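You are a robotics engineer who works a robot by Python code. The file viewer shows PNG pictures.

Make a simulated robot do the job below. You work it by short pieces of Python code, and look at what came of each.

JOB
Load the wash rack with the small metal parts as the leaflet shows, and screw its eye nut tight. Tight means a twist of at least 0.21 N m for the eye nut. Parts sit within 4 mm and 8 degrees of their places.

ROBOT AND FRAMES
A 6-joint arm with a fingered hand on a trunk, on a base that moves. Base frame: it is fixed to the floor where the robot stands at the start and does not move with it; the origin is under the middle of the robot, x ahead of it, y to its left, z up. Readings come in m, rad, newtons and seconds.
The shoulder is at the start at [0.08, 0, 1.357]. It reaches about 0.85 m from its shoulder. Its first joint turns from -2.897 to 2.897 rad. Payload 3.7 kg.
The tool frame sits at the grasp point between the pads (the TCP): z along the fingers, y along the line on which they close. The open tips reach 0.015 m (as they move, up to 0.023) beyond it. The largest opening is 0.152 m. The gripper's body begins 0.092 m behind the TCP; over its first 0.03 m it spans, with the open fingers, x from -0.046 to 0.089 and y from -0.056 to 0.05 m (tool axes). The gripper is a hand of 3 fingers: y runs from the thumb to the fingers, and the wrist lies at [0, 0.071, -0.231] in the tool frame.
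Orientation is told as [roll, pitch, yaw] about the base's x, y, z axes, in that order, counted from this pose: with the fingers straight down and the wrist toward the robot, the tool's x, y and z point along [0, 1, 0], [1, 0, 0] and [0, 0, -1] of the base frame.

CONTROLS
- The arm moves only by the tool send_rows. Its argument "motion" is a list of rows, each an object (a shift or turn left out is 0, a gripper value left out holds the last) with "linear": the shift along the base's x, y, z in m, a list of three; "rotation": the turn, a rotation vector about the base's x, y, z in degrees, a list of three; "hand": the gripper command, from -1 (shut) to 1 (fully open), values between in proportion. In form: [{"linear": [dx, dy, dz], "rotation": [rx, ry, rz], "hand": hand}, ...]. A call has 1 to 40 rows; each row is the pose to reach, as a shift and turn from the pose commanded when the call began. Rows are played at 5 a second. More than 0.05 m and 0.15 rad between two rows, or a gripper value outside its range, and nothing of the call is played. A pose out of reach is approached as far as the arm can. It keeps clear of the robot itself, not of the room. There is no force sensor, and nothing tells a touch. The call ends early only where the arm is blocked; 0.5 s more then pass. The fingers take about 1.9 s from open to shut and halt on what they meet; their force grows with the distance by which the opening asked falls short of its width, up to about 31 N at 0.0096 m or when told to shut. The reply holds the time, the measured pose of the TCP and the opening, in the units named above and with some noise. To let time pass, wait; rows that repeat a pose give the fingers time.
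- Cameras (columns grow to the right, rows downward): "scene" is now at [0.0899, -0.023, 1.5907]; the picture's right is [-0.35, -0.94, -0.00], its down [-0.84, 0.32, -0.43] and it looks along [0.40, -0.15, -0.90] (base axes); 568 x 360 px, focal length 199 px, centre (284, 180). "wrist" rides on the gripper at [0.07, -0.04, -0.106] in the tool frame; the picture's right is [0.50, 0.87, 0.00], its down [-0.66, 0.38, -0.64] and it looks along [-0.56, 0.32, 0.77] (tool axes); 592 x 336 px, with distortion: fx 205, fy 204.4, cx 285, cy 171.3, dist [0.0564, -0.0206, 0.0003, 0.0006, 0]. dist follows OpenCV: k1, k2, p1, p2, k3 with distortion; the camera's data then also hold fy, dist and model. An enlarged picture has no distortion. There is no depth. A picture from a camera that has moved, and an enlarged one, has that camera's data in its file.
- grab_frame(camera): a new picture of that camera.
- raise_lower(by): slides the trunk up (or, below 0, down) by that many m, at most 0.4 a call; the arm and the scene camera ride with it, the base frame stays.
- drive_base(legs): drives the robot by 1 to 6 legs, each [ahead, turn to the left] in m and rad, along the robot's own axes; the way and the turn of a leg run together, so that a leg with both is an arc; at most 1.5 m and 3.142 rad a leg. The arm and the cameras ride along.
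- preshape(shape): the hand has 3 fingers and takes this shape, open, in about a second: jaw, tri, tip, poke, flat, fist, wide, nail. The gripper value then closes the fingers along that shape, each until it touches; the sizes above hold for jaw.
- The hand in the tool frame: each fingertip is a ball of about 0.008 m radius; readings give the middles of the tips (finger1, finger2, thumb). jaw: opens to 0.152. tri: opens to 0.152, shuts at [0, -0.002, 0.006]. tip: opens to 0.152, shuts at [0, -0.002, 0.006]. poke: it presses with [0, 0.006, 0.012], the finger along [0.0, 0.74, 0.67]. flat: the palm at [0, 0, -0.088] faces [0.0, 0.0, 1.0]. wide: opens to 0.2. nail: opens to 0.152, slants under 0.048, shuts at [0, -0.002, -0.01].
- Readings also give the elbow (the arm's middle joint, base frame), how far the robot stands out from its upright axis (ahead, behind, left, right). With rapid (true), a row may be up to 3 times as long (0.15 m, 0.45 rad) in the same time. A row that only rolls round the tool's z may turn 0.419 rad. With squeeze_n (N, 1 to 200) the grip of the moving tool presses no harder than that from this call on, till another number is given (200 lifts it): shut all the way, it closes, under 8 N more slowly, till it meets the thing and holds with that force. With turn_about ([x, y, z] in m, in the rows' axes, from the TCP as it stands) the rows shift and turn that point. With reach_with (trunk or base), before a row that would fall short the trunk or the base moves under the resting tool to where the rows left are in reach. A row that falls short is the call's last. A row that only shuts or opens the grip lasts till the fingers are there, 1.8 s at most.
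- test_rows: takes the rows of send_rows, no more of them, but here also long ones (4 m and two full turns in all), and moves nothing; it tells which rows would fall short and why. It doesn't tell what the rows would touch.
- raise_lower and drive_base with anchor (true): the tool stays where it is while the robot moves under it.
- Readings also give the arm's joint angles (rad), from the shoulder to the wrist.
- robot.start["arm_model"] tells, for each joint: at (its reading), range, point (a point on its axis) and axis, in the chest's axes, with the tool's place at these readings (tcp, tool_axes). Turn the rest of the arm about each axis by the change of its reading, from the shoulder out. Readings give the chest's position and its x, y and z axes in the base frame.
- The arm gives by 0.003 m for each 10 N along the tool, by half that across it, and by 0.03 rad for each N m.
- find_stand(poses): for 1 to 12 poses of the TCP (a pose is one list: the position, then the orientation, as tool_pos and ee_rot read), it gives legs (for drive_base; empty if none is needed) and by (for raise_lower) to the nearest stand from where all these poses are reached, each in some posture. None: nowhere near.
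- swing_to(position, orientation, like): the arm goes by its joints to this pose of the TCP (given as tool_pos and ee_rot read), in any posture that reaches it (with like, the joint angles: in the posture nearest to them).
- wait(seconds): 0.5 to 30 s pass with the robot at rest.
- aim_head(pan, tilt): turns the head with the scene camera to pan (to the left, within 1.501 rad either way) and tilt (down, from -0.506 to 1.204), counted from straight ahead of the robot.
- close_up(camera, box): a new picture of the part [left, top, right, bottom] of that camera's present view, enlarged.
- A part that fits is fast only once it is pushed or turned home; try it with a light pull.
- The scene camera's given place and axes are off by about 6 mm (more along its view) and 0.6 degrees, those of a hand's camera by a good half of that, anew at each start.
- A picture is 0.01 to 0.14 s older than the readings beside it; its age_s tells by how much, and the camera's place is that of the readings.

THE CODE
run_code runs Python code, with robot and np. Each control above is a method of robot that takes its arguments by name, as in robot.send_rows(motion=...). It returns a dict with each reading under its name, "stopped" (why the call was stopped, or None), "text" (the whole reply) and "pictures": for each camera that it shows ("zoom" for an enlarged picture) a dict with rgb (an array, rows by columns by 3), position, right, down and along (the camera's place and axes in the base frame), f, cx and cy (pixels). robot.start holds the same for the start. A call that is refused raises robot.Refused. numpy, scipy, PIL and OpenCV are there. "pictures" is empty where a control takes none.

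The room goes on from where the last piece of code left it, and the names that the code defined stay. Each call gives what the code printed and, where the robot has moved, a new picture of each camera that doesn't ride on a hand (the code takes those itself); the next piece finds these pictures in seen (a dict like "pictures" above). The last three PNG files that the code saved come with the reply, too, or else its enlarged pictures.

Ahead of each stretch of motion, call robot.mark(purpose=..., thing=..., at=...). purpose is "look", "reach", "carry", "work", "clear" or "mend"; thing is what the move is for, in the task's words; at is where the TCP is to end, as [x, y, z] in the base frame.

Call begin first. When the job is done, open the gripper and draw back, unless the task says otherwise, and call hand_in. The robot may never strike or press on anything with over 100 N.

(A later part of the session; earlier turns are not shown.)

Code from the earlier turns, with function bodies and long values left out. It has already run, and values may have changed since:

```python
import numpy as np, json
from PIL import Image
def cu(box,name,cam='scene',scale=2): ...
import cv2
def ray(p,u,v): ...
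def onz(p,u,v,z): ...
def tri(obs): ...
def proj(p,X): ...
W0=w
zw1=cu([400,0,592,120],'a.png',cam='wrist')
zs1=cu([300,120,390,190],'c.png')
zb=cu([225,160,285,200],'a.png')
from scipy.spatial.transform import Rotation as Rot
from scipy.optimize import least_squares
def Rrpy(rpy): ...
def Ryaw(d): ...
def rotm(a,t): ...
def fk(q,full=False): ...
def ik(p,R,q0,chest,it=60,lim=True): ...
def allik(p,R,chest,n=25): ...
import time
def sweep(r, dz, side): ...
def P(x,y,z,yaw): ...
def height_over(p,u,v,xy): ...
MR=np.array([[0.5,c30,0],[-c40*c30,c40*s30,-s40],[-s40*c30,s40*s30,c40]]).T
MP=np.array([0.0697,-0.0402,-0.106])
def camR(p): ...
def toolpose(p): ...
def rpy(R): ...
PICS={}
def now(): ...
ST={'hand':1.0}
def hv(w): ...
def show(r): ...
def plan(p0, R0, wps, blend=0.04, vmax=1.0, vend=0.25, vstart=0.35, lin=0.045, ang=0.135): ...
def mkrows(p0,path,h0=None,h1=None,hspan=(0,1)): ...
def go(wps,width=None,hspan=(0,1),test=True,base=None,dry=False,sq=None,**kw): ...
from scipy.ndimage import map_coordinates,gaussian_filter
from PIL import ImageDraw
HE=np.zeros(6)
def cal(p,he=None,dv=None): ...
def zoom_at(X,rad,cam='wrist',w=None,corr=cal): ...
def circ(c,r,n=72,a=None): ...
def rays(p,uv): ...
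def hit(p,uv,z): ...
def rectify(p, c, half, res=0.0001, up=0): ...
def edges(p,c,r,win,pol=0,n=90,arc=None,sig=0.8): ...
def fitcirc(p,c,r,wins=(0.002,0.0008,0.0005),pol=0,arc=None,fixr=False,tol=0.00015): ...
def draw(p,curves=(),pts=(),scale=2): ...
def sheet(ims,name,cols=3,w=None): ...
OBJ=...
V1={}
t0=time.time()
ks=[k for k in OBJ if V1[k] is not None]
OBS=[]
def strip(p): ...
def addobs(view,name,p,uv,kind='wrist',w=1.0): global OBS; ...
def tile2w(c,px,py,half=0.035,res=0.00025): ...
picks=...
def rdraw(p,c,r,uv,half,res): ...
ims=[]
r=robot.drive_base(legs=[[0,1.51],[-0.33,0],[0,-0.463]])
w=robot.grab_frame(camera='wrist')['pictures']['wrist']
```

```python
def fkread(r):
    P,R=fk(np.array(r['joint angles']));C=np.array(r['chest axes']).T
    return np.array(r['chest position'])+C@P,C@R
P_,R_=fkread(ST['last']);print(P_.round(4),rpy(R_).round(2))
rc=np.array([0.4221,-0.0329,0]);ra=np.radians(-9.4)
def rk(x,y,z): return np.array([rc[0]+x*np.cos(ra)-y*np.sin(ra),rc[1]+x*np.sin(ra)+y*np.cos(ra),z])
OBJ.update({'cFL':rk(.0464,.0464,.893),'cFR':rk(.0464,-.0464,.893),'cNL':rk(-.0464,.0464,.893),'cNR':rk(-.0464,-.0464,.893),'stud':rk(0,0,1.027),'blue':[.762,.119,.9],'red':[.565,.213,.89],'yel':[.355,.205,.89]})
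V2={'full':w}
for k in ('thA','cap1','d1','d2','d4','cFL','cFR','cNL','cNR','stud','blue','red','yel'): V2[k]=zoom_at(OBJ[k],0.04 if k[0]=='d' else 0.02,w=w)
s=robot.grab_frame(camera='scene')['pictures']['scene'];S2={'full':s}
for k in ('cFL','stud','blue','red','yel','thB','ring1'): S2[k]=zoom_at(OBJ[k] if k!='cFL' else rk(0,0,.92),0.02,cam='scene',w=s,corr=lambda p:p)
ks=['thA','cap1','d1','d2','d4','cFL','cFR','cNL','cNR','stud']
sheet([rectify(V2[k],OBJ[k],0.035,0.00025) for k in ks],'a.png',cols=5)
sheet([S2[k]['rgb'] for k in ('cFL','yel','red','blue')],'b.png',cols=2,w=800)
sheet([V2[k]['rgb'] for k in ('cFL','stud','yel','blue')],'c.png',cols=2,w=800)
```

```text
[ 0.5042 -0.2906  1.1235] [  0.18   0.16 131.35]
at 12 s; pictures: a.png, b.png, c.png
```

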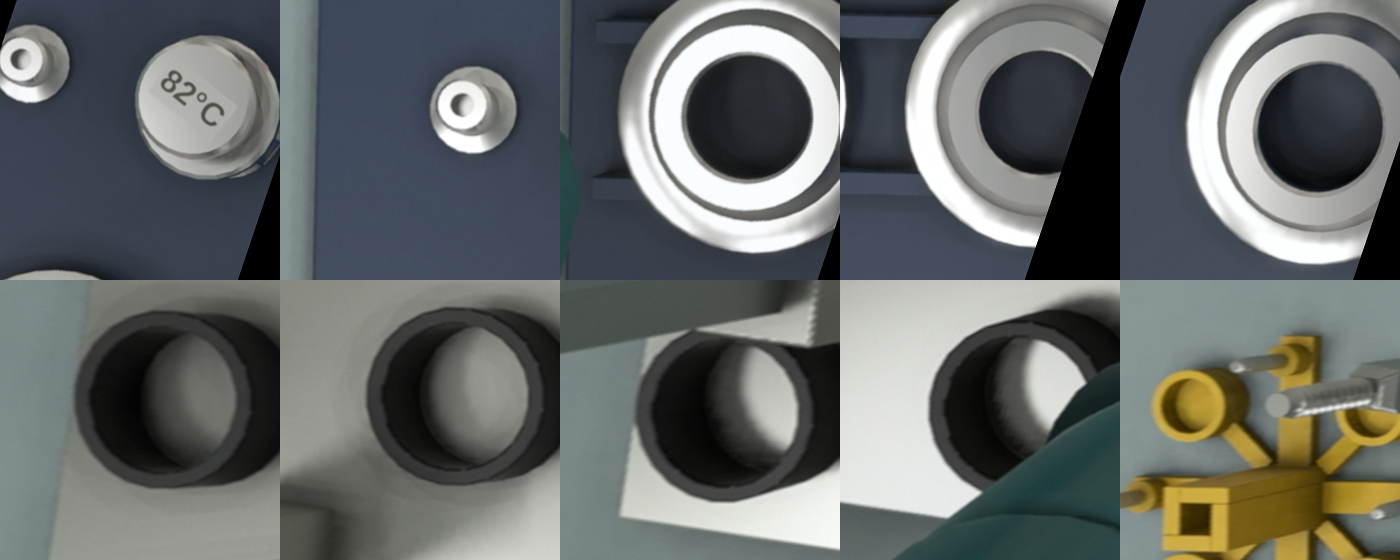

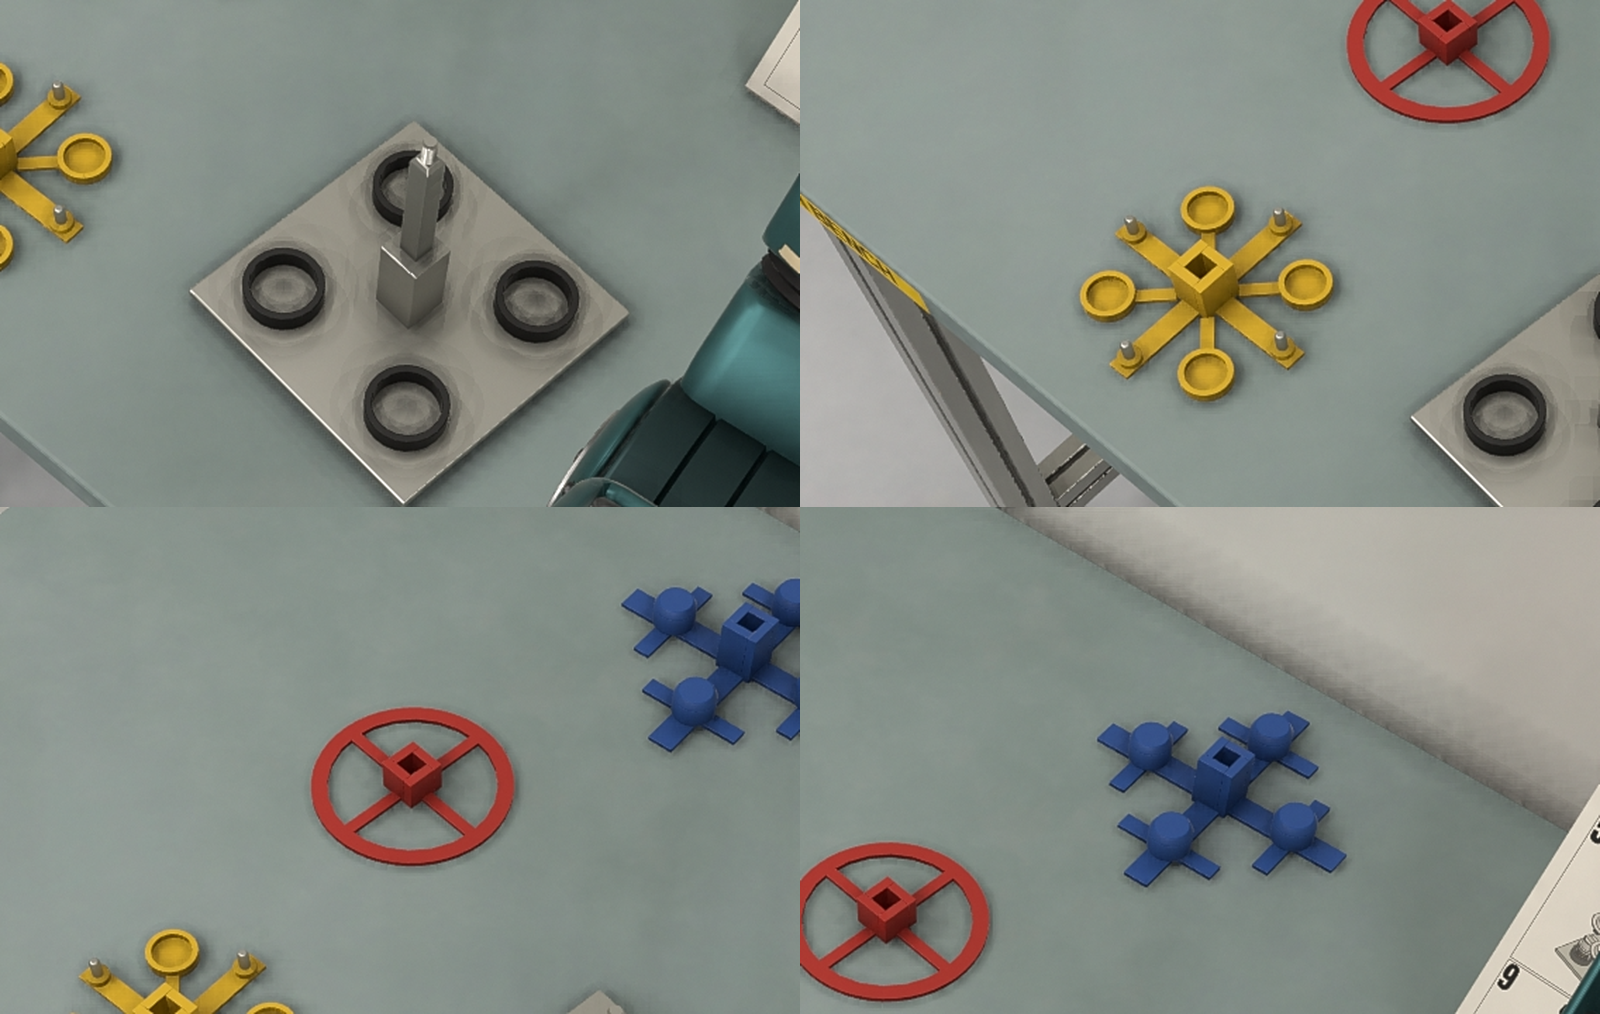

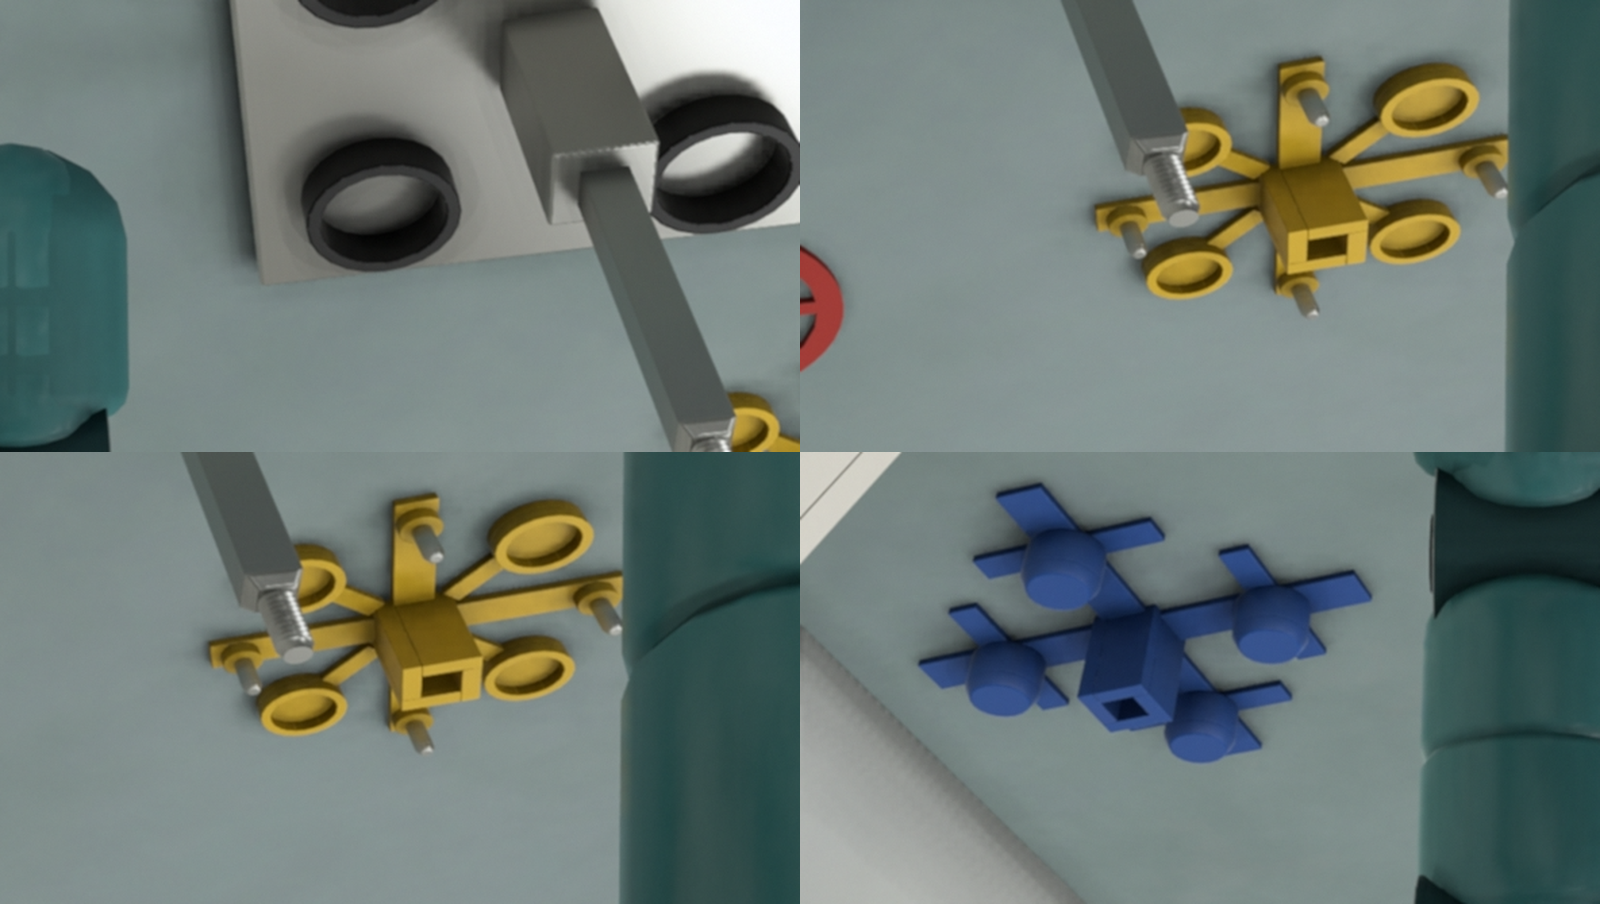

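```python
ims=[]
def fitadd(view,k,p,c0,r_,wins=(0.0008,0.0006),kind='wrist',w=1.0,tol=0.00015,**kw):
    pc=p
    c,rr,uv=fitcirc(pc,c0,r_,wins=wins,tol=tol,**kw);addobs(view,k,p,proj(pc,c)[0],kind=kind,w=w)
    print(view,k,c.round(4),round(rr*2000,2),len(uv));ims.append(rdraw(pc,c,rr,uv,rr*1.4+.002,(rr*1.4+.002)/100))
    return c,rr
for k,(px,py,r_) in {'thA':(196,96,.0147),'cap1':(182,105,.0028),'d1':(186,117,.0228),'d2':(194,112,.0228),'d4':(198,126,.0238),'cFL':(164,119,.022),'cFR':(175,116,.022),'cNL':(164,136,.022),'stud':(159,125,.003)}.items():
    fitadd('V2',k,V2[k],tile2w(OBJ[k],px,py),r_,wins=(0.001,0.0006),w=0.4 if k[0]=='c' and k!='cap1' else 1)
q=S2['cFL'];f_=568/800
for k,(u,v) in {'cFL':(413,184),'cFR':(537,296),'cNL':(283,284),'cNR':(405,402)}.items():
    fitadd('S2',k,q,onz(q,u*f_,v*f_,.893),0.0185,wins=(0.0015,0.001),kind='scene',w=0.4,tol=0.0003)
addobs('S2','stud',q,(430*f_,146*f_),'scene',0.5)
for k,(u,v) in {'cFL':(341,296),'cFR':(762,222)}.items():
    fitadd('S0',k,zb,onz(zb,u/2,v/2,.893),0.0175,wins=(0.0015,0.001),kind='scene',w=0.4,tol=0.0003)
addobs('S0','stud',zb,(490/2,141/2),'scene',0.5)
sheet(ims,'a.png',cols=6)
sheet([S2['thB']['rgb'],S2['ring1']['rgb']],'b.png',cols=1,w=1136)
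Image.fromarray(q['rgb']).resize((1704,1080),Image.BICUBIC).save('c.png')
```

```text
V2 thA [ 0.5178 -0.3017  0.924 ] 28.56 54
V2 cap1 [ 0.5327 -0.2457  0.888 ] 5.87 64
V2 d1 [ 0.4385 -0.2538  0.893 ] 46.33 90
V2 d2 [ 0.4367 -0.3392  0.893 ] 46.15 57
V2 d4 [ 0.3299 -0.2677  0.893 ] 47.65 29
V2 cFL [ 4.805e-01 -2.000e-04  8.930e-01] 44.21 63
V2 cFR [ 0.4662 -0.0948  0.893 ] 44.23 73
V2 cNL [0.3856 0.0145 0.893 ] 44.27 67
V2 stud [ 0.4257 -0.0374  1.027 ] 5.88 89
S2 cFL [ 0.474  -0.0038  0.893 ] 35.17 47
S2 cFR [ 0.4592 -0.0954  0.893 ] 35.01 74
S2 cNL [0.3825 0.0118 0.893 ] 35.2 76
S2 cNR [ 0.3676 -0.0802  0.893 ] 35.26 81
S0 cFL [0.4759 0.0057 0.893 ] 35.2 78
S0 cFR [ 0.4606 -0.0862  0.893 ] 35.14 82
at 12 s; pictures: a.png, b.png, c.png
```

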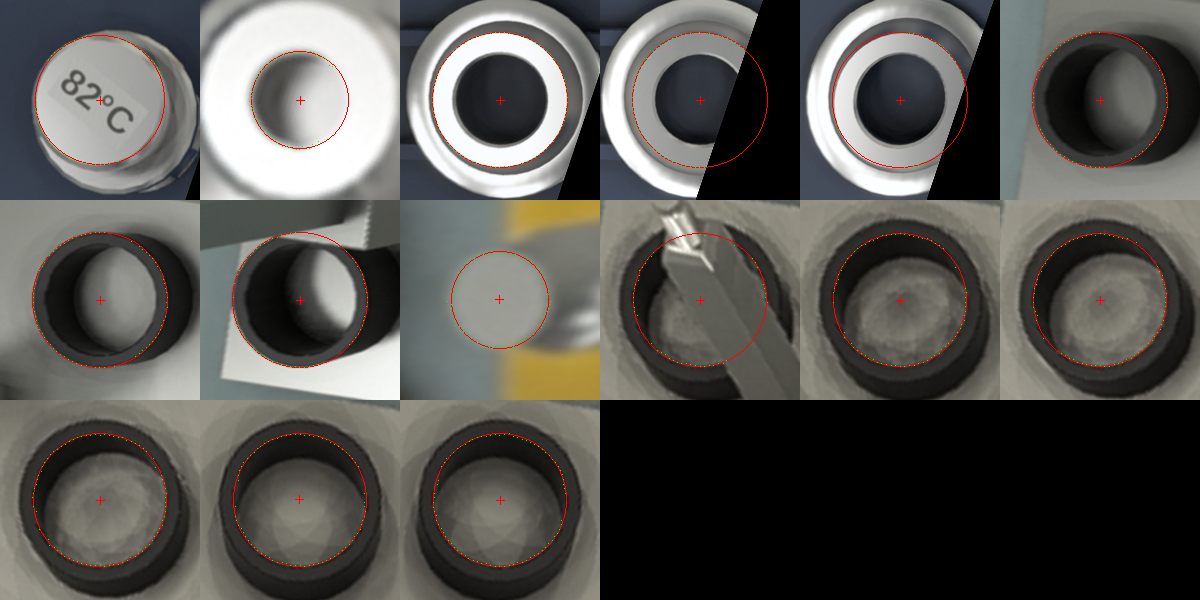

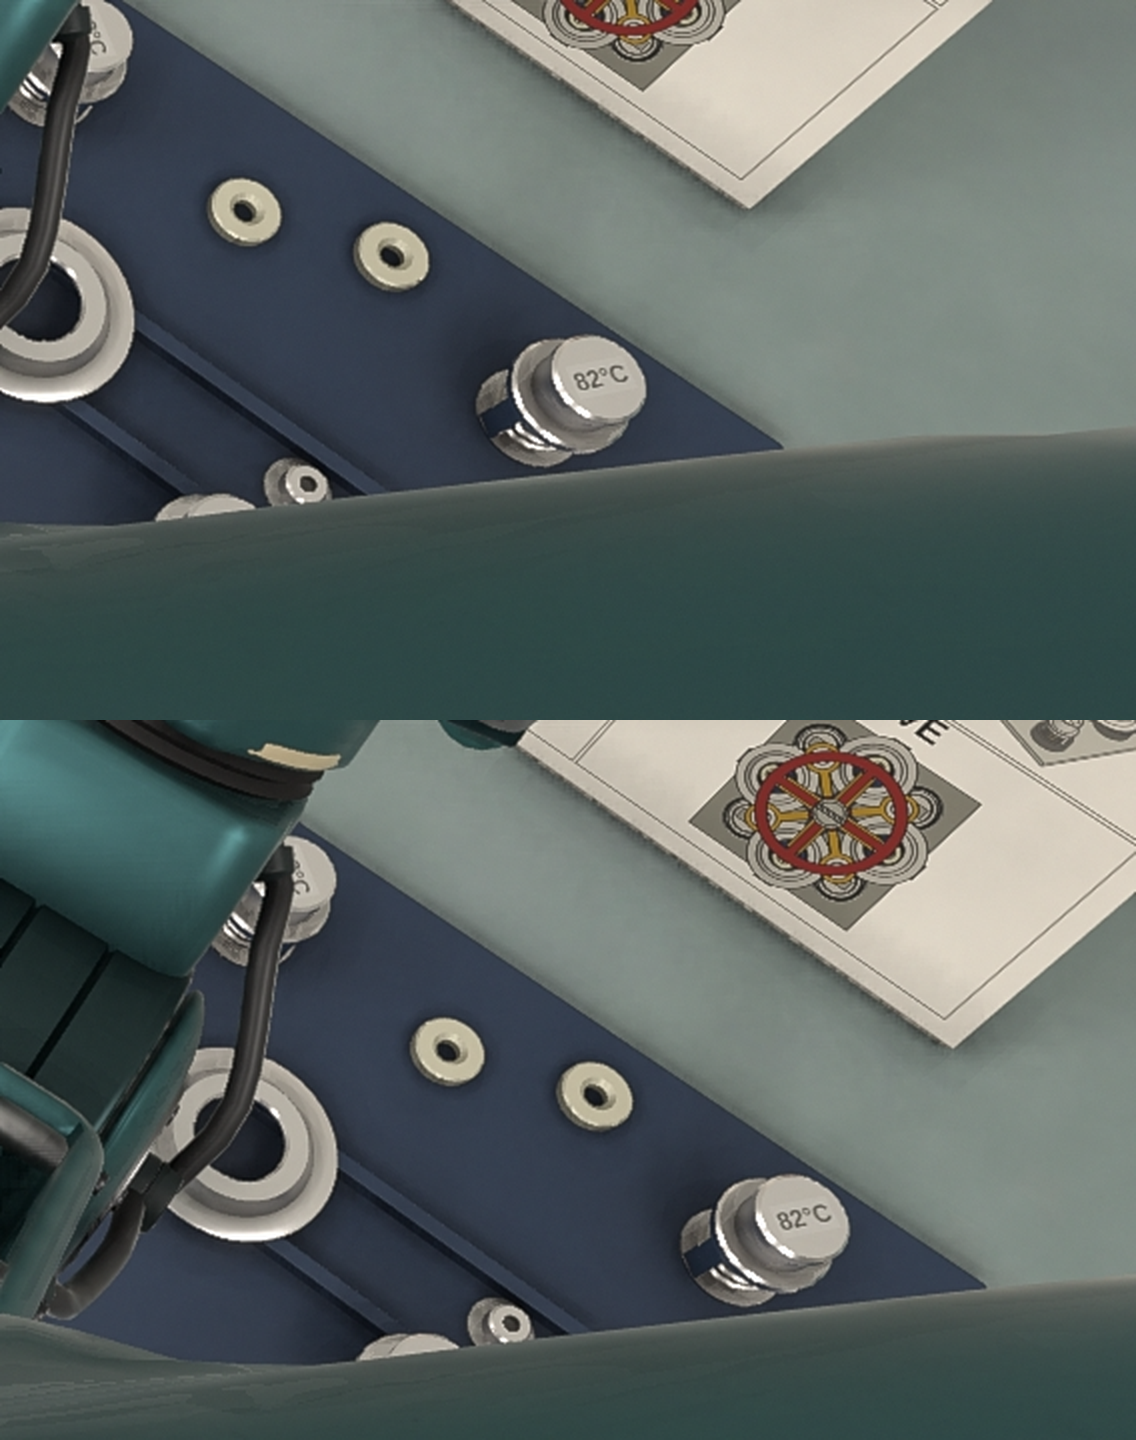

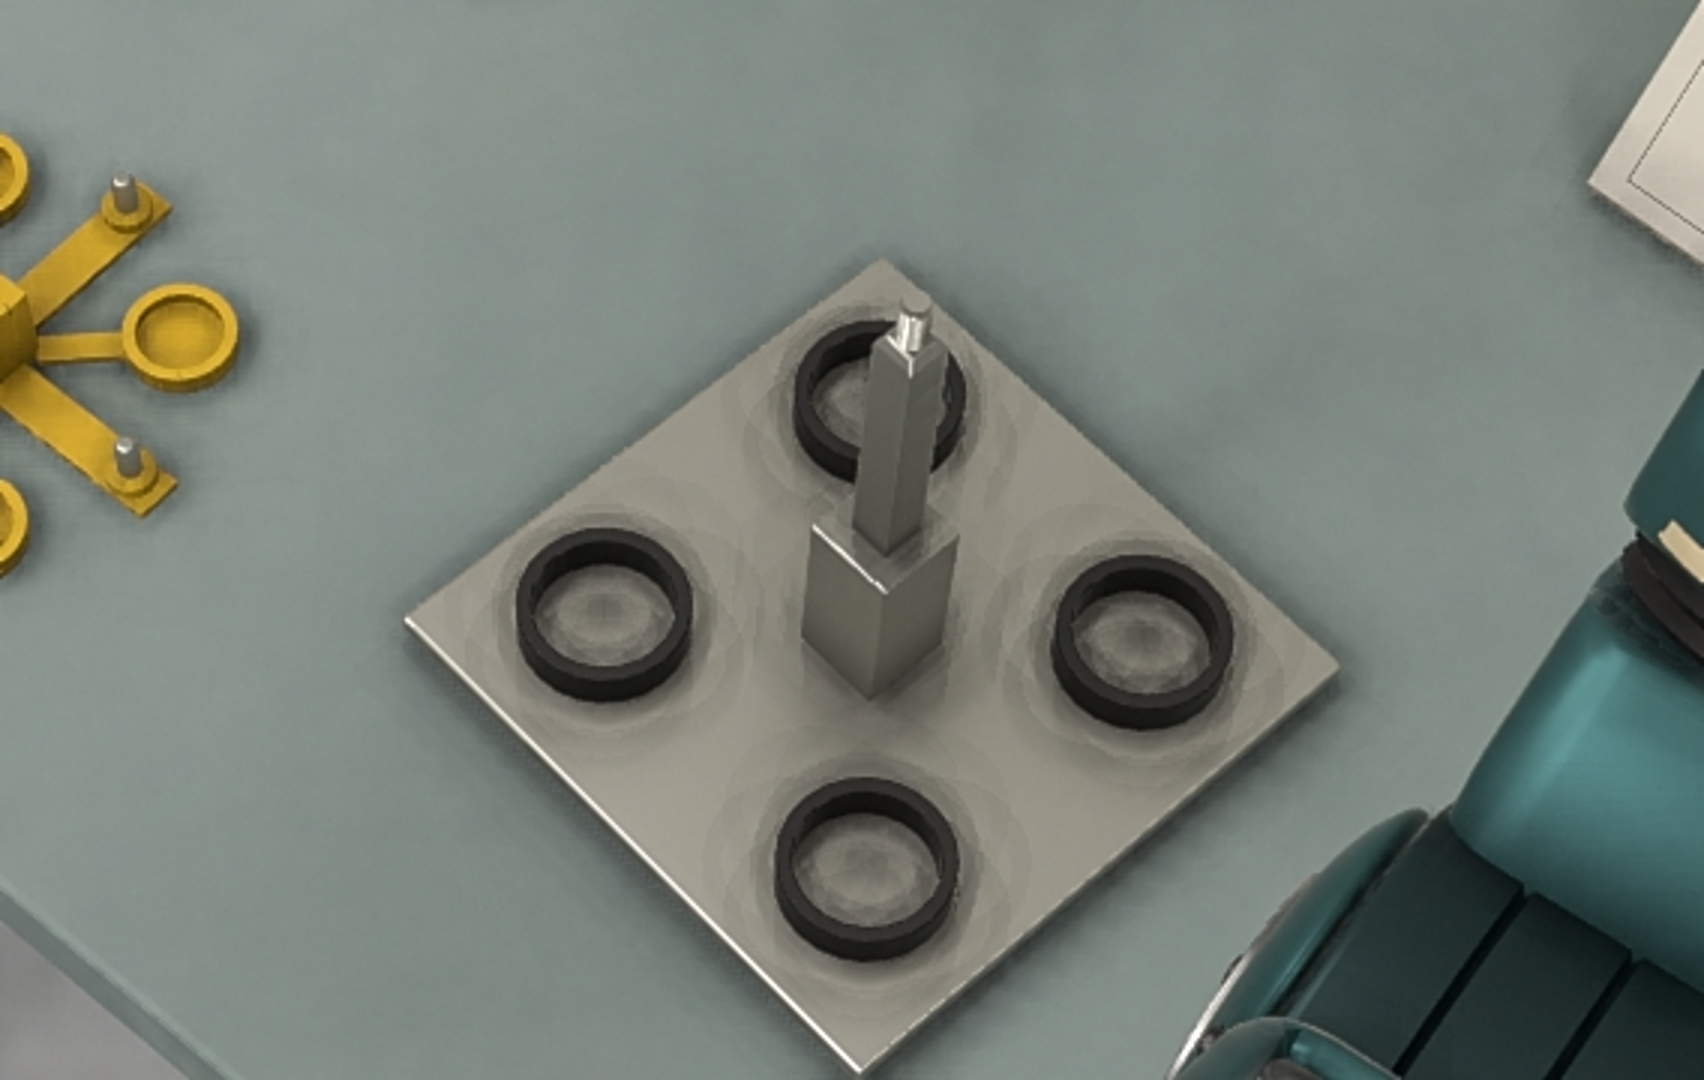

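```python
ims=[];q=S2['ring1']
for k,(u,v,zz,r_) in {'thB':(803,497,.924,.0143),'ring1':(595,375,.886,.0116),'ring2':(448,330,.886,.0116),'cap2':(511,603,.888,.0026)}.items():
    fitadd('S2',k,q,onz(q,u/2,v/2,zz),r_,wins=(0.0015,0.0012),kind='scene',w=0.5,tol=0.0004)
OBS=[o for o in OBS if not(o[0]=='S2' and o[2]=='cFL') and not (o[0]=='V2' and o[2] in('d4',))]
def fused(r,w):
    p1,R1=toolpose(w);p2,R2=np.array(r['tool_pos']),Rrpy(r['ee_rot']);p3,R3=fkread(r)
    p=(p1+p2+p3)/3;dr=(Rot.from_matrix(R2@R1.T).as_rotvec()+Rot.from_matrix(R3@R1.T).as_rotvec())/3
    return np.r_[p-p1,dr]
VP={'W0':fused(robot.start,W0),'V2':fused(ST['last'],V2['full'])}
VP['V1']=np.r_[(np.array([0.2998,-0.4348,1.1247])-toolpose(V1['full'])[0])*0.6,0,0,0]
HS=np.zeros(6);DV={};LM={}
def grp(n):
    for g in ('th','ring','cap'):
        if n.startswith(g) and len(n)==len(g)+1: return g
    if n in('cFL','cFR','cNL','cNR'):return 'cup'
    if n in('d1','d2','d3'):return 'd'
    return n
def ba(verbose=True,sp=0.0008,sr=0.001):
    global HE,HS
    from collections import Counter
    cnt=Counter(o[2] for o in OBS)
    ob=[o for o in OBS if cnt[o[2]]>1 or grp(o[2])!=o[2]]
    views=sorted({o[0] for o in ob});names=sorted({o[2] for o in ob});gs=sorted({grp(n) for n in names})
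    kind={o[0]:o[1] for o in ob}
    x0=np.r_[HE,HS,np.concatenate([DV.get(v,VP.get(v,np.zeros(6))) for v in views]),np.concatenate([np.array(LM.get(n,OBJ.get(n)))[:2] for n in names]),[np.mean([LM.get(n,OBJ.get(n))[2] for n in names if grp(n)==g]) for g in gs]]
    iv={v:12+6*i for i,v in enumerate(views)};o1=12+6*len(views);il={n:o1+2*i for i,n in enumerate(names)};o2=o1+2*len(names);ig={g:o2+i for i,g in enumerate(gs)}
    rep={v:[o for o in ob if o[0]==v] for v in views}
    nr={v:np.array([[(o[4][0]-o[3]['cx'])/o[3]['f'],(o[4][1]-o[3]['cy'])/o[3]['f']] for o in rep[v]]) for v in views}
    wt={v:np.array([o[5] for o in rep[v]]) for v in views}
    def res(x,det=False):
        out=[x[:3]/0.003,x[3:6]/0.005,x[6:9]/0.006,x[9:12]/0.008];D=[]
        for v in views:
            dv=x[iv[v]:iv[v]+6];k=kind[v]
            p=cal(rep[v][0][3],x[:6] if k=='wrist' else x[6:12],dv)
            X=np.array([[x[il[o[2]]],x[il[o[2]]+1],x[ig[grp(o[2])]]] for o in rep[v]])-p['position']
            dep=X@p['along'];e=(np.stack([X@p['right'],X@p['down']],1)/dep[:,None]-nr[v])
            e=e*(dep**2/np.linalg.norm(X,axis=1))[:,None]
            en=(e*wt[v][:,None]/0.00012).ravel()
            out.append(np.sign(en)*np.sqrt(8*(np.sqrt(1+en**2/4)-1)))
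            d=dv-VP.get(v,np.zeros(6));out.append(d[:3]/sp);out.append(d[3:]/(sr if k=='wrist' else 0.0015))
            if det: D.append((v,(d[:3]*1000).round(1),np.degrees(d[3:]).round(2),{o[2]:round(float(np.linalg.norm(ee))*1000,2) for o,ee in zip(rep[v],e)}))
        return D if det else np.concatenate(out)
    s=least_squares(res,x0,x_scale=1e-3,method='lm');x=s.x
    C=np.sqrt(np.diag(np.linalg.inv(s.jac.T@s.jac)))
    HE=x[:6].copy();HS=x[6:12].copy()
    for v in views:DV[v]=x[iv[v]:iv[v]+6].copy()
    for n in names:LM[n]=np.array([x[il[n]],x[il[n]+1],x[ig[grp(n)]]])
    print('cost',round(s.cost,1),'HE mm',(HE[:3]*1000).round(2),'deg',np.degrees(HE[3:]).round(3),'sd',(C[:3]*1000).round(2),np.degrees(C[3:6]).round(3),'| in tool',(MR@HE[:3]*1000).round(2))
    if verbose:
        print('HS',(HS[:3]*1000).round(2),np.degrees(HS[3:]).round(3))
        for d in res(x,True):print(d)
        for n in names:print(n,LM[n].round(4),(np.array([C[il[n]],C[il[n]+1],C[ig[grp(n)]]])*1000).round(1))
ba()
```

```text
S2 thB [ 0.501  -0.4812  0.924 ] 28.68 78
S2 ring1 [ 0.5221 -0.42    0.886 ] 23.27 90
S2 ring2 [ 0.5053 -0.3734  0.886 ] 23.22 90
S2 cap2 [ 0.4312 -0.4336  0.888 ] 5.25 90
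cost 38.2 HE mm [-0.26  4.29  6.84] deg [-0.061 -0.293  0.256] sd [1.1  1.92 2.18] [0.101 0.139 0.154] | in tool [-6.78  3.61  2.48]
HS [ 2.04 -2.   -9.92] [ 0.491 -0.075 -0.3  ]
('S0', array([-0.2,  0.1, -0.2]), array([-0.07, -0.03,  0.06]), {'thA': 0.26, 'thB': 0.05, 'thC': 0.12, 'thD': 0.04, 'ring1': 0.16, 'ring2': 0.12, 'ring3': 0.08, 'cap1': 0.11, 'cap2': 0.01, 'cap3': 0.04, 'cap4': 0.03, 'd1': 0.05, 'd2': 0.01, 'd3': 0.0, 'cFL': 0.12, 'cFR': 0.01, 'stud': 0.11})
('S2', array([0.1, 0.1, 0.4]), array([ 0.02,  0.06, -0.05]), {'cFR': 0.23, 'cNL': 0.33, 'cNR': 0.0, 'stud': 0.92, 'thB': 0.05, 'ring1': 0.01, 'ring2': 0.05, 'cap2': 0.07})
('V1', array([ 0.8, -0.4, -0.7]), array([-0.01,  0.03, -0.02]), {'thA': 0.16, 'thB': 0.02, 'thC': 0.01, 'thD': 0.01, 'ring1': 0.05, 'ring2': 0.02, 'ring3': 0.02, 'ring4': 0.1, 'cap1': 0.08, 'cap2': 0.01, 'cap3': 0.05, 'cap4': 0.03, 'd1': 0.06, 'd2': 0.1})
('V2', array([-0.6,  0.2, -0.2]), array([ 0.02, -0.05,  0.  ]), {'thA': 0.21, 'cap1': 0.08, 'd1': 0.09, 'd2': 0.09, 'cFL': 0.16, 'cFR': 0.2, 'cNL': 0.32, 'stud': 0.1})
('W0', array([-0.1,  0.1,  0.7]), array([ 0.02, -0.04,  0.01]), {'cap4': 0.2, 'cap2': 0.13, 'cap3': 0.22, 'thC': 0.1, 'ring1': 0.15, 'ring4': 2.07})
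cFL [0.4856 0.0041 0.8919] [1.7 1.9 3.4]
cFR [ 0.4708 -0.0896  0.8919] [1.5 1.5 3.4]
cNL [0.392  0.0192 0.8919] [1.5 1.9 3.4]
cNR [ 0.3774 -0.0745  0.8919] [1.3 1.5 3.4]
cap1 [ 0.5353 -0.2396  0.8875] [1.6 1.2 3.4]
cap2 [ 0.4427 -0.4339  0.8875] [1.3 1.  3.4]
cap3 [ 0.3542 -0.5212  0.8875] [1.2 1.2 3.4]
cap4 [ 0.3122 -0.4425  0.8875] [0.9 0.9 3.4]
d1 [ 0.4425 -0.2474  0.8936] [1.2 1.  3.4]
d2 [ 0.4399 -0.3314  0.8936] [1.2 0.9 3.4]
d3 [ 0.435  -0.4993  0.8936] [1.4 1.3 3.4]
ring1 [ 0.5371 -0.4203  0.883 ] [1.7 1.2 3.4]
ring2 [ 0.5197 -0.3728  0.883 ] [1.6 1.1 3.4]
ring3 [ 0.3262 -0.3328  0.883 ] [0.8 0.7 3.4]
ring4 [ 0.3032 -0.4964  0.883 ] [1.  1.1 3.4]
stud [ 0.4312 -0.0355  1.026 ] [1.4 1.6 3.1]
thA [ 0.5199 -0.2948  0.9227] [1.5 1.1 3.3]
thB [ 0.5147 -0.4825  0.9227] [1.7 1.3 3.3]
thC [ 0.3929 -0.4162  0.9227] [1.1 0.9 3.3]
thD [ 0.322  -0.3897  0.9227] [0.8 0.7 3.3]
at 12 s; pictures: none, as the robot has not moved
```

```python
_g=grp
def grp(n):
    if n=='ring4':return n
    for g in ('th','ring','cap'):
        if n.startswith(g) and len(n)==len(g)+1: return g
    if n in('cFL','cFR','cNL','cNR'):return 'cup'
    if n in('d1','d2','d3'):return 'd'
    return n
ba()
def toolcam(p):
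    q=dict(p);q['position']=MP.copy();q['right'],q['down'],q['along']=MR.T;return cal(q)
tc=toolcam(V2['full'])
def onplane(p,u,v,n,d):
    o,dd=ray(p,u,v);return o+dd*(d-o@n)/(dd@n)
for az,sgn,pts in ((30,-1,{'knuckle':(920,281),'kn outer':(1012,280),'kn inner':(845,300),'dip':(770,217),'prox out':(1110,660),'prox in':(848,620)}),(-90,1,{'knuckle':(228,275),'kn outer':(142,280),'kn inner':(305,300),'dip':(410,240),'prox out':(62,660),'prox in':(332,620)})):
    a=np.radians(az);e=np.array([np.cos(a),np.sin(a),0]);n=np.array([-np.sin(a),np.cos(a),0])*sgn
    for k,(u,v) in pts.items():
        X=onplane(tc,u/2,v/2,n,0.009 if 'prox' not in k else 0.005);print(az,k,'r %.4f z %.4f'%(X@e,X[2]))
z=cu([0,60,592,336],'a.png',cam='wrist')
z=cu([340,70,460,180],'b.png')
```

```text
cost 22.2 HE mm [0.17 3.97 6.62] deg [-0.075 -0.355  0.288] sd [1.1  1.92 2.18] [0.1   0.139 0.154] | in tool [-6.23  3.8   2.52]
HS [  1.87  -1.66 -10.27] [ 0.511 -0.065 -0.261]
('S0', array([-0.2,  0. , -0.2]), array([-0.07, -0.02,  0.05]), {'thA': 0.23, 'thB': 0.03, 'thC': 0.12, 'thD': 0.04, 'ring1': 0.14, 'ring2': 0.09, 'ring3': 0.04, 'cap1': 0.17, 'cap2': 0.04, 'cap3': 0.04, 'cap4': 0.01, 'd1': 0.04, 'd2': 0.02, 'd3': 0.0, 'cFL': 0.11, 'cFR': 0.02, 'stud': 0.11})
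('S2', array([0.1, 0.2, 0.4]), array([ 0.02,  0.05, -0.04]), {'cFR': 0.24, 'cNL': 0.32, 'cNR': 0.0, 'stud': 0.9, 'thB': 0.04, 'ring1': 0.03, 'ring2': 0.05, 'cap2': 0.09})
('V1', array([ 0.7, -0.5, -0.5]), array([-0.01,  0.04, -0.02]), {'thA': 0.16, 'thB': 0.01, 'thC': 0.02, 'thD': 0.01, 'ring1': 0.06, 'ring2': 0.02, 'ring3': 0.01, 'ring4': 0.0, 'cap1': 0.05, 'cap2': 0.01, 'cap3': 0.03, 'cap4': 0.0, 'd1': 0.06, 'd2': 0.1})
('V2', array([-0.6,  0.2, -0.1]), array([ 0.02, -0.04,  0.  ]), {'thA': 0.19, 'cap1': 0.08, 'd1': 0.08, 'd2': 0.1, 'cFL': 0.15, 'cFR': 0.21, 'cNL': 0.32, 'stud': 0.1})
('W0', array([-0. ,  0.1,  0.4]), array([ 0.02, -0.03, -0.  ]), {'cap4': 0.02, 'cap2': 0.11, 'cap3': 0.1, 'thC': 0.09, 'ring1': 0.18, 'ring4': 0.01})
cFL [0.4857 0.004  0.8919] [1.7 1.9 3.4]
cFR [ 0.4708 -0.0897  0.8919] [1.5 1.5 3.4]
cNL [0.3921 0.0193 0.8919] [1.5 1.9 3.4]
cNR [ 0.3773 -0.0745  0.8919] [1.3 1.5 3.4]
cap1 [ 0.5351 -0.2398  0.8876] [1.6 1.2 3.4]
cap2 [ 0.4423 -0.434   0.8876] [1.3 1.  3.4]
cap3 [ 0.3536 -0.5212  0.8876] [1.2 1.2 3.4]
cap4 [ 0.3117 -0.4425  0.8876] [0.9 0.9 3.4]
d1 [ 0.4423 -0.2475  0.8937] [1.2 1.  3.4]
d2 [ 0.4397 -0.3315  0.8937] [1.2 0.9 3.4]
d3 [ 0.4346 -0.4994  0.8937] [1.4 1.3 3.4]
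ring1 [ 0.5369 -0.4205  0.8829] [1.7 1.2 3.4]
ring2 [ 0.5195 -0.373   0.8829] [1.6 1.1 3.4]
ring3 [ 0.3259 -0.3327  0.8829] [0.8 0.7 3.4]
ring4 [ 0.3011 -0.4955  0.8902] [1.  1.1 3.5]
stud [ 0.4312 -0.0355  1.026 ] [1.4 1.6 3.1]
thA [ 0.5196 -0.2949  0.9228] [1.5 1.1 3.3]
thB [ 0.5143 -0.4827  0.9228] [1.7 1.3 3.3]
thC [ 0.3925 -0.4163  0.9228] [1.1 0.9 3.3]
thD [ 0.3216 -0.3897  0.9228] [0.8 0.7 3.3]
30 knuckle r 0.0642 z -0.0502
30 kn outer r 0.0712 z -0.0559
30 kn inner r 0.0552 z -0.0484
30 dip r 0.0552 z -0.0163
30 prox out r 0.0534 z -0.0939
30 prox in r 0.0360 z -0.0883
-90 knuckle r 0.0652 z -0.0481
-90 kn outer r 0.0714 z -0.0547
-90 kn inner r 0.0549 z -0.0473
-90 dip r 0.0470 z -0.0175
-90 prox out r 0.0522 z -0.0937
-90 prox in r 0.0330 z -0.0879
at 12 s; pictures: a.png, b.png
```

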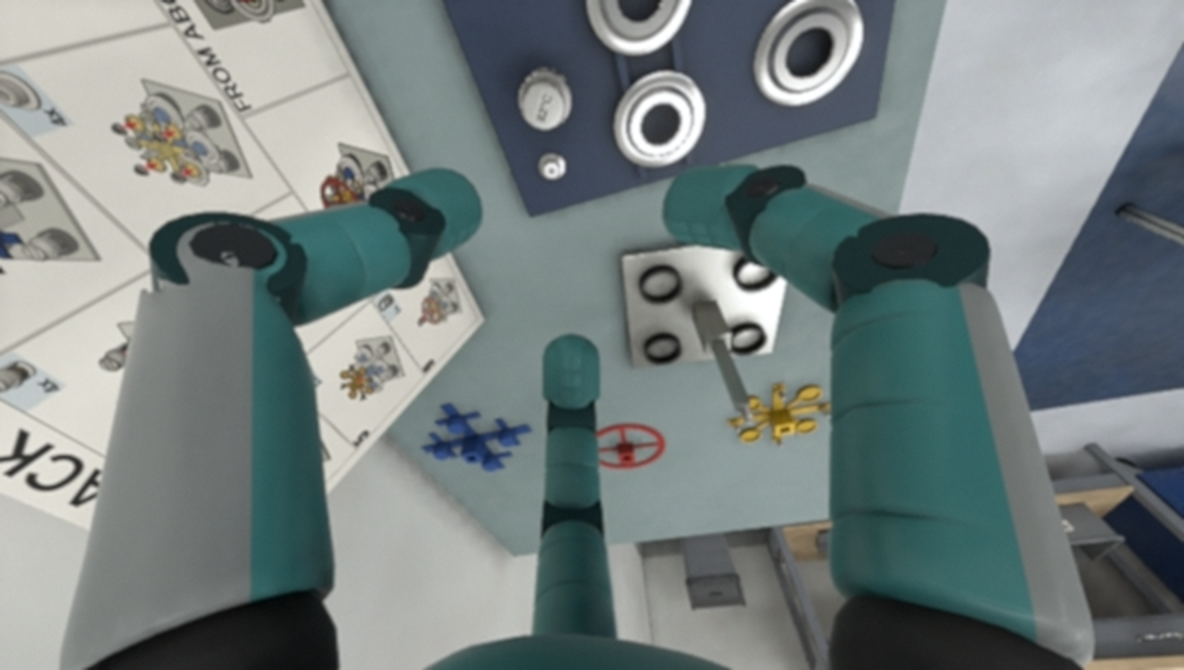

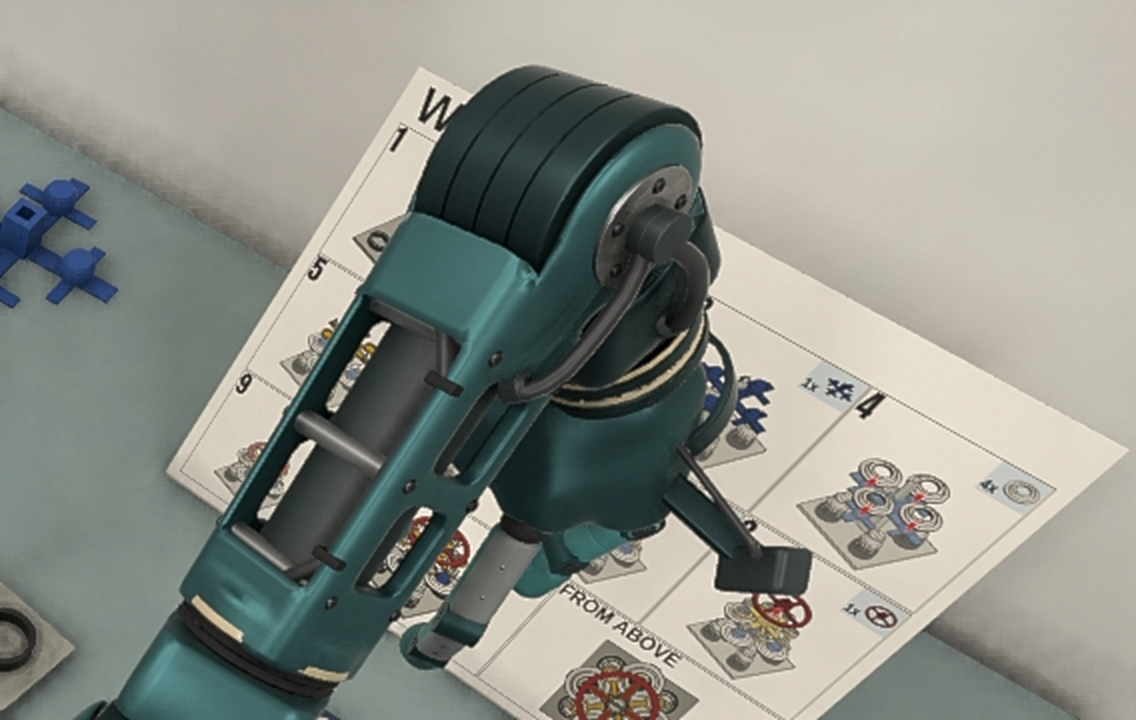

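```python
def est():
    # fused pose of the tool from the three readings
    w=robot.grab_frame(camera='wrist')['pictures']['wrist'];d=fused(ST['last'],w);p,R=toolpose(w)
    return p+d[:3],Rot.from_rotvec(d[3:]).as_matrix()@R
CMD={}
CMD['p'],CMD['R']=est();CMD['p'][2]=1.125;CMD['R']=Ryaw(131.4)
print(CMD['p'])
HIST=[]
def go(wps,width=None,hspan=(0,1),test=True,dry=False,sq=None,tail=0,**kw):
    # waypoints are commanded poses (pos, yaw or R)
    p0,R0=CMD['p'],CMD['R']
    wps=[(np.array(w[0],float),Ryaw(w[1]) if np.isscalar(w[1]) else w[1]) for w in wps]
    path=plan(p0,R0,wps,**kw)
    rows=mkrows(p0,path,ST['hand'],None if width is None else hv(width),hspan)
    return send(rows,test=test,dry=dry,sq=sq)
def send(rows,test=True,dry=False,sq=None):
    if test or dry:
        t=robot.test_rows(motion=rows)['text']
        if dry or not t.startswith('every row'):
            print(len(rows),'rows; TEST:',t[:400]);return None
    r=robot.send_rows(motion=rows,**({} if sq is None else {'squeeze_n':sq}))
    ST['last']=r
    for row in rows:
        if 'hand' in row: ST['hand']=row['hand']
    CMD['p']=CMD['p']+np.array(rows[-1].get('linear',[0,0,0]));CMD['R']=Rot.from_rotvec(np.radians(rows[-1].get('rotation',[0,0,0]))).as_matrix()@CMD['R']
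    p,R=est();w=robot.grab_frame(camera='wrist')['pictures']['wrist']
    HIST.append(dict(cp=CMD['p'].copy(),cR=CMD['R'].copy(),r={k:v for k,v in r.items() if k!='pictures'},w=strip(w)))
    print('t',r['time_s'],'rows',len(rows),'stopped',r['stopped'],'| tcp',p.round(4),'rpy',rpy(R).round(2),'| off mm',((p-CMD['p'])*1000).round(1),'| w',r['gripper_width'],'chest',r['chest position'][2])
    print('    3 readings - cmd:',((toolpose(w)[0]-CMD['p'])*1000).round(1),((np.array(r['tool_pos'])-CMD['p'])*1000).round(1),((fkread(r)[0]-CMD['p'])*1000).round(1))
    if r['stopped']: print(r['text'])
    return r
robot.mark(purpose='reach',thing='thermostat',at=[0.5196,-0.2949,0.9245])
r=go([([0.5196,-0.2949,0.965],155)],width=0.052)
w=robot.grab_frame(camera='wrist')['pictures']['wrist']
Image.fromarray(w['rgb']).resize((1184,672),Image.LANCZOS).save('a.png')
```

```text
[ 0.50516539 -0.29081858  1.125     ]
t 13.2 rows 6 stopped None | tcp [ 0.5203 -0.2947  0.9637] rpy [3.90e-01 9.00e-02 1.55e+02] | off mm [ 0.7  0.2 -1.3] | w 0.0512 chest 1.4199
    3 readings - cmd: [ 1.2  1.3 -0.6] [ 0.9 -0.2 -1.6] [-0.1 -0.5 -1.7]
at 13 s; pictures: scene, a.png
```

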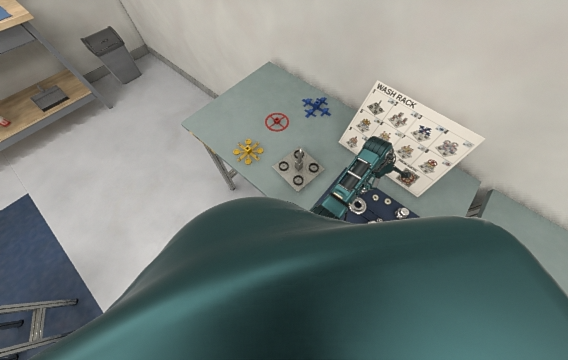

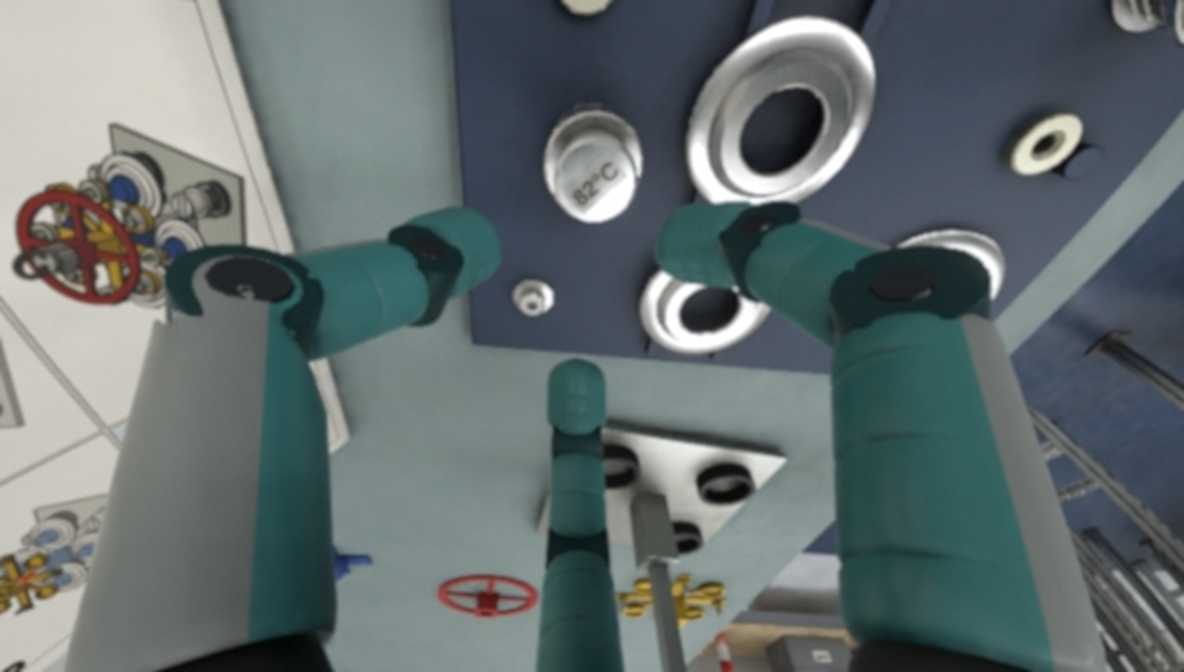

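```python
RAD={'th':.0146,'ring':.0119,'ring4':.0119,'cap':.0028,'d':.0229,'d4':.0229,'cup':.022,'stud':.003}
def view(name,keys,rad=0.02):
    w=robot.grab_frame(camera='wrist')['pictures']['wrist'];V={'full':w}
    VP[name]=fused(ST['last'],w);DV.pop(name,None)
    for k in keys:
        X=LM.get(k,OBJ.get(k));z=zoom_at(X,0.035 if k[0]=='d' else rad,w=w)
        if z is not None: V[k]=z
    PICS[name]=V;return V
def vc(name,p): return cal(p,None,DV.get(name,VP[name]))
def tiles(name,keys=None,half=0.035,fn='a.png',cols=5):
    V=PICS[name];ks=[k for k in (keys or V) if k!='full' and k in V];print(ks)
    out=[]
    for k in ks:
        im=Image.fromarray(rectify(vc(name,V[k]),LM.get(k,OBJ.get(k)),half,half/140));d=ImageDraw.Draw(im)
        d.line([135,140,145,140],fill='red');d.line([140,135,140,145],fill='red');d.text((3,3),k,fill='yellow');out.append(im)
    sheet(out,fn,cols=cols)
V=view('V3',['thA','cap1','d1','d2','ring3','cNR','d4'])
tiles('V3')
tc=toolcam(V['full']);print(proj(tc,np.array([[0,0,.04],[0,0,.006],[0,0,-.02]]))*2)
print(proj(tc,np.array(ST['last']['fingertips']))*2)
```

```text
['thA', 'cap1', 'd1', 'd2', 'ring3', 'cNR', 'd4']
[[571.54325316 247.53418658]
 [571.67190234 297.29670447]
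 [571.82168384 350.86591916]]
[[673.79679881 245.15420629]
 [570.84677099 374.33298135]
 [472.33756395 248.91141646]]
at 13 s; pictures: a.png
```

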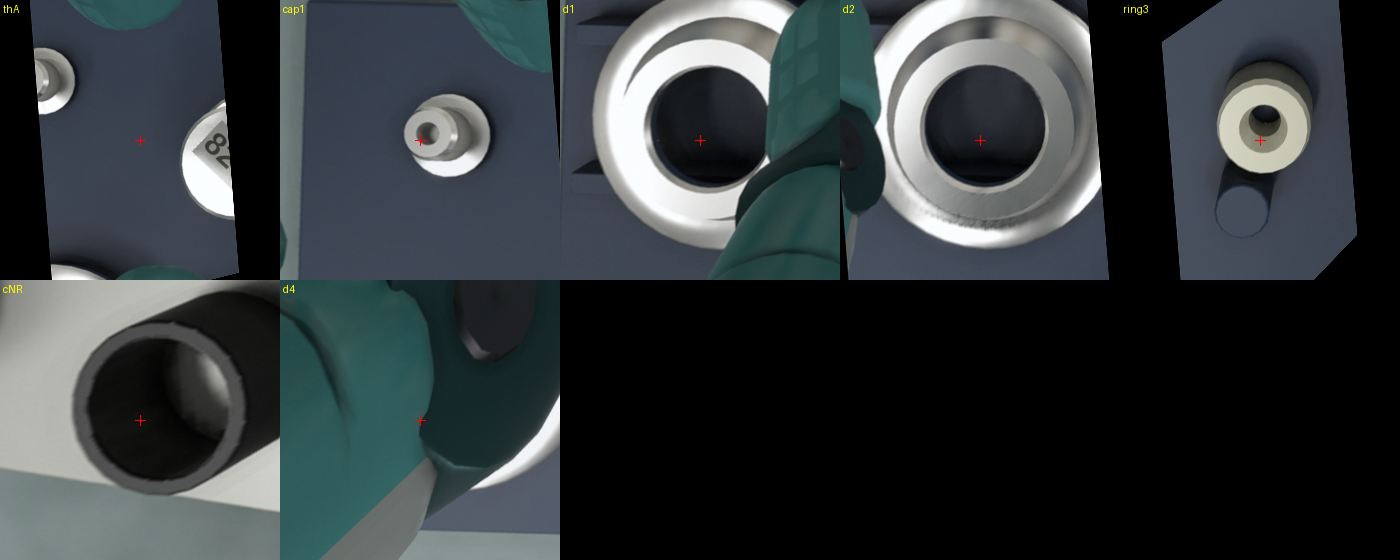

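```python
w=V['full'];c0=onz(vc('V3',w),597/2,180/2,.9228);print(c0)
V['thA']=zoom_at(c0,0.03,w=w)
Image.fromarray(V['thA']['rgb']).resize((1184,670),Image.BICUBIC).save('a.png')
s=robot.grab_frame(camera='scene')['pictures']['scene']
z=zoom_at([.5,-.36,.9],0.02,cam='scene',w=s,corr=lambda p:cal(p,HS));Image.fromarray(z['rgb']).resize((1136,720),Image.BICUBIC).save('b.png')
```

```text
[ 0.51351684 -0.32024639  0.9228    ]
at 13 s; pictures: a.png, b.png
```

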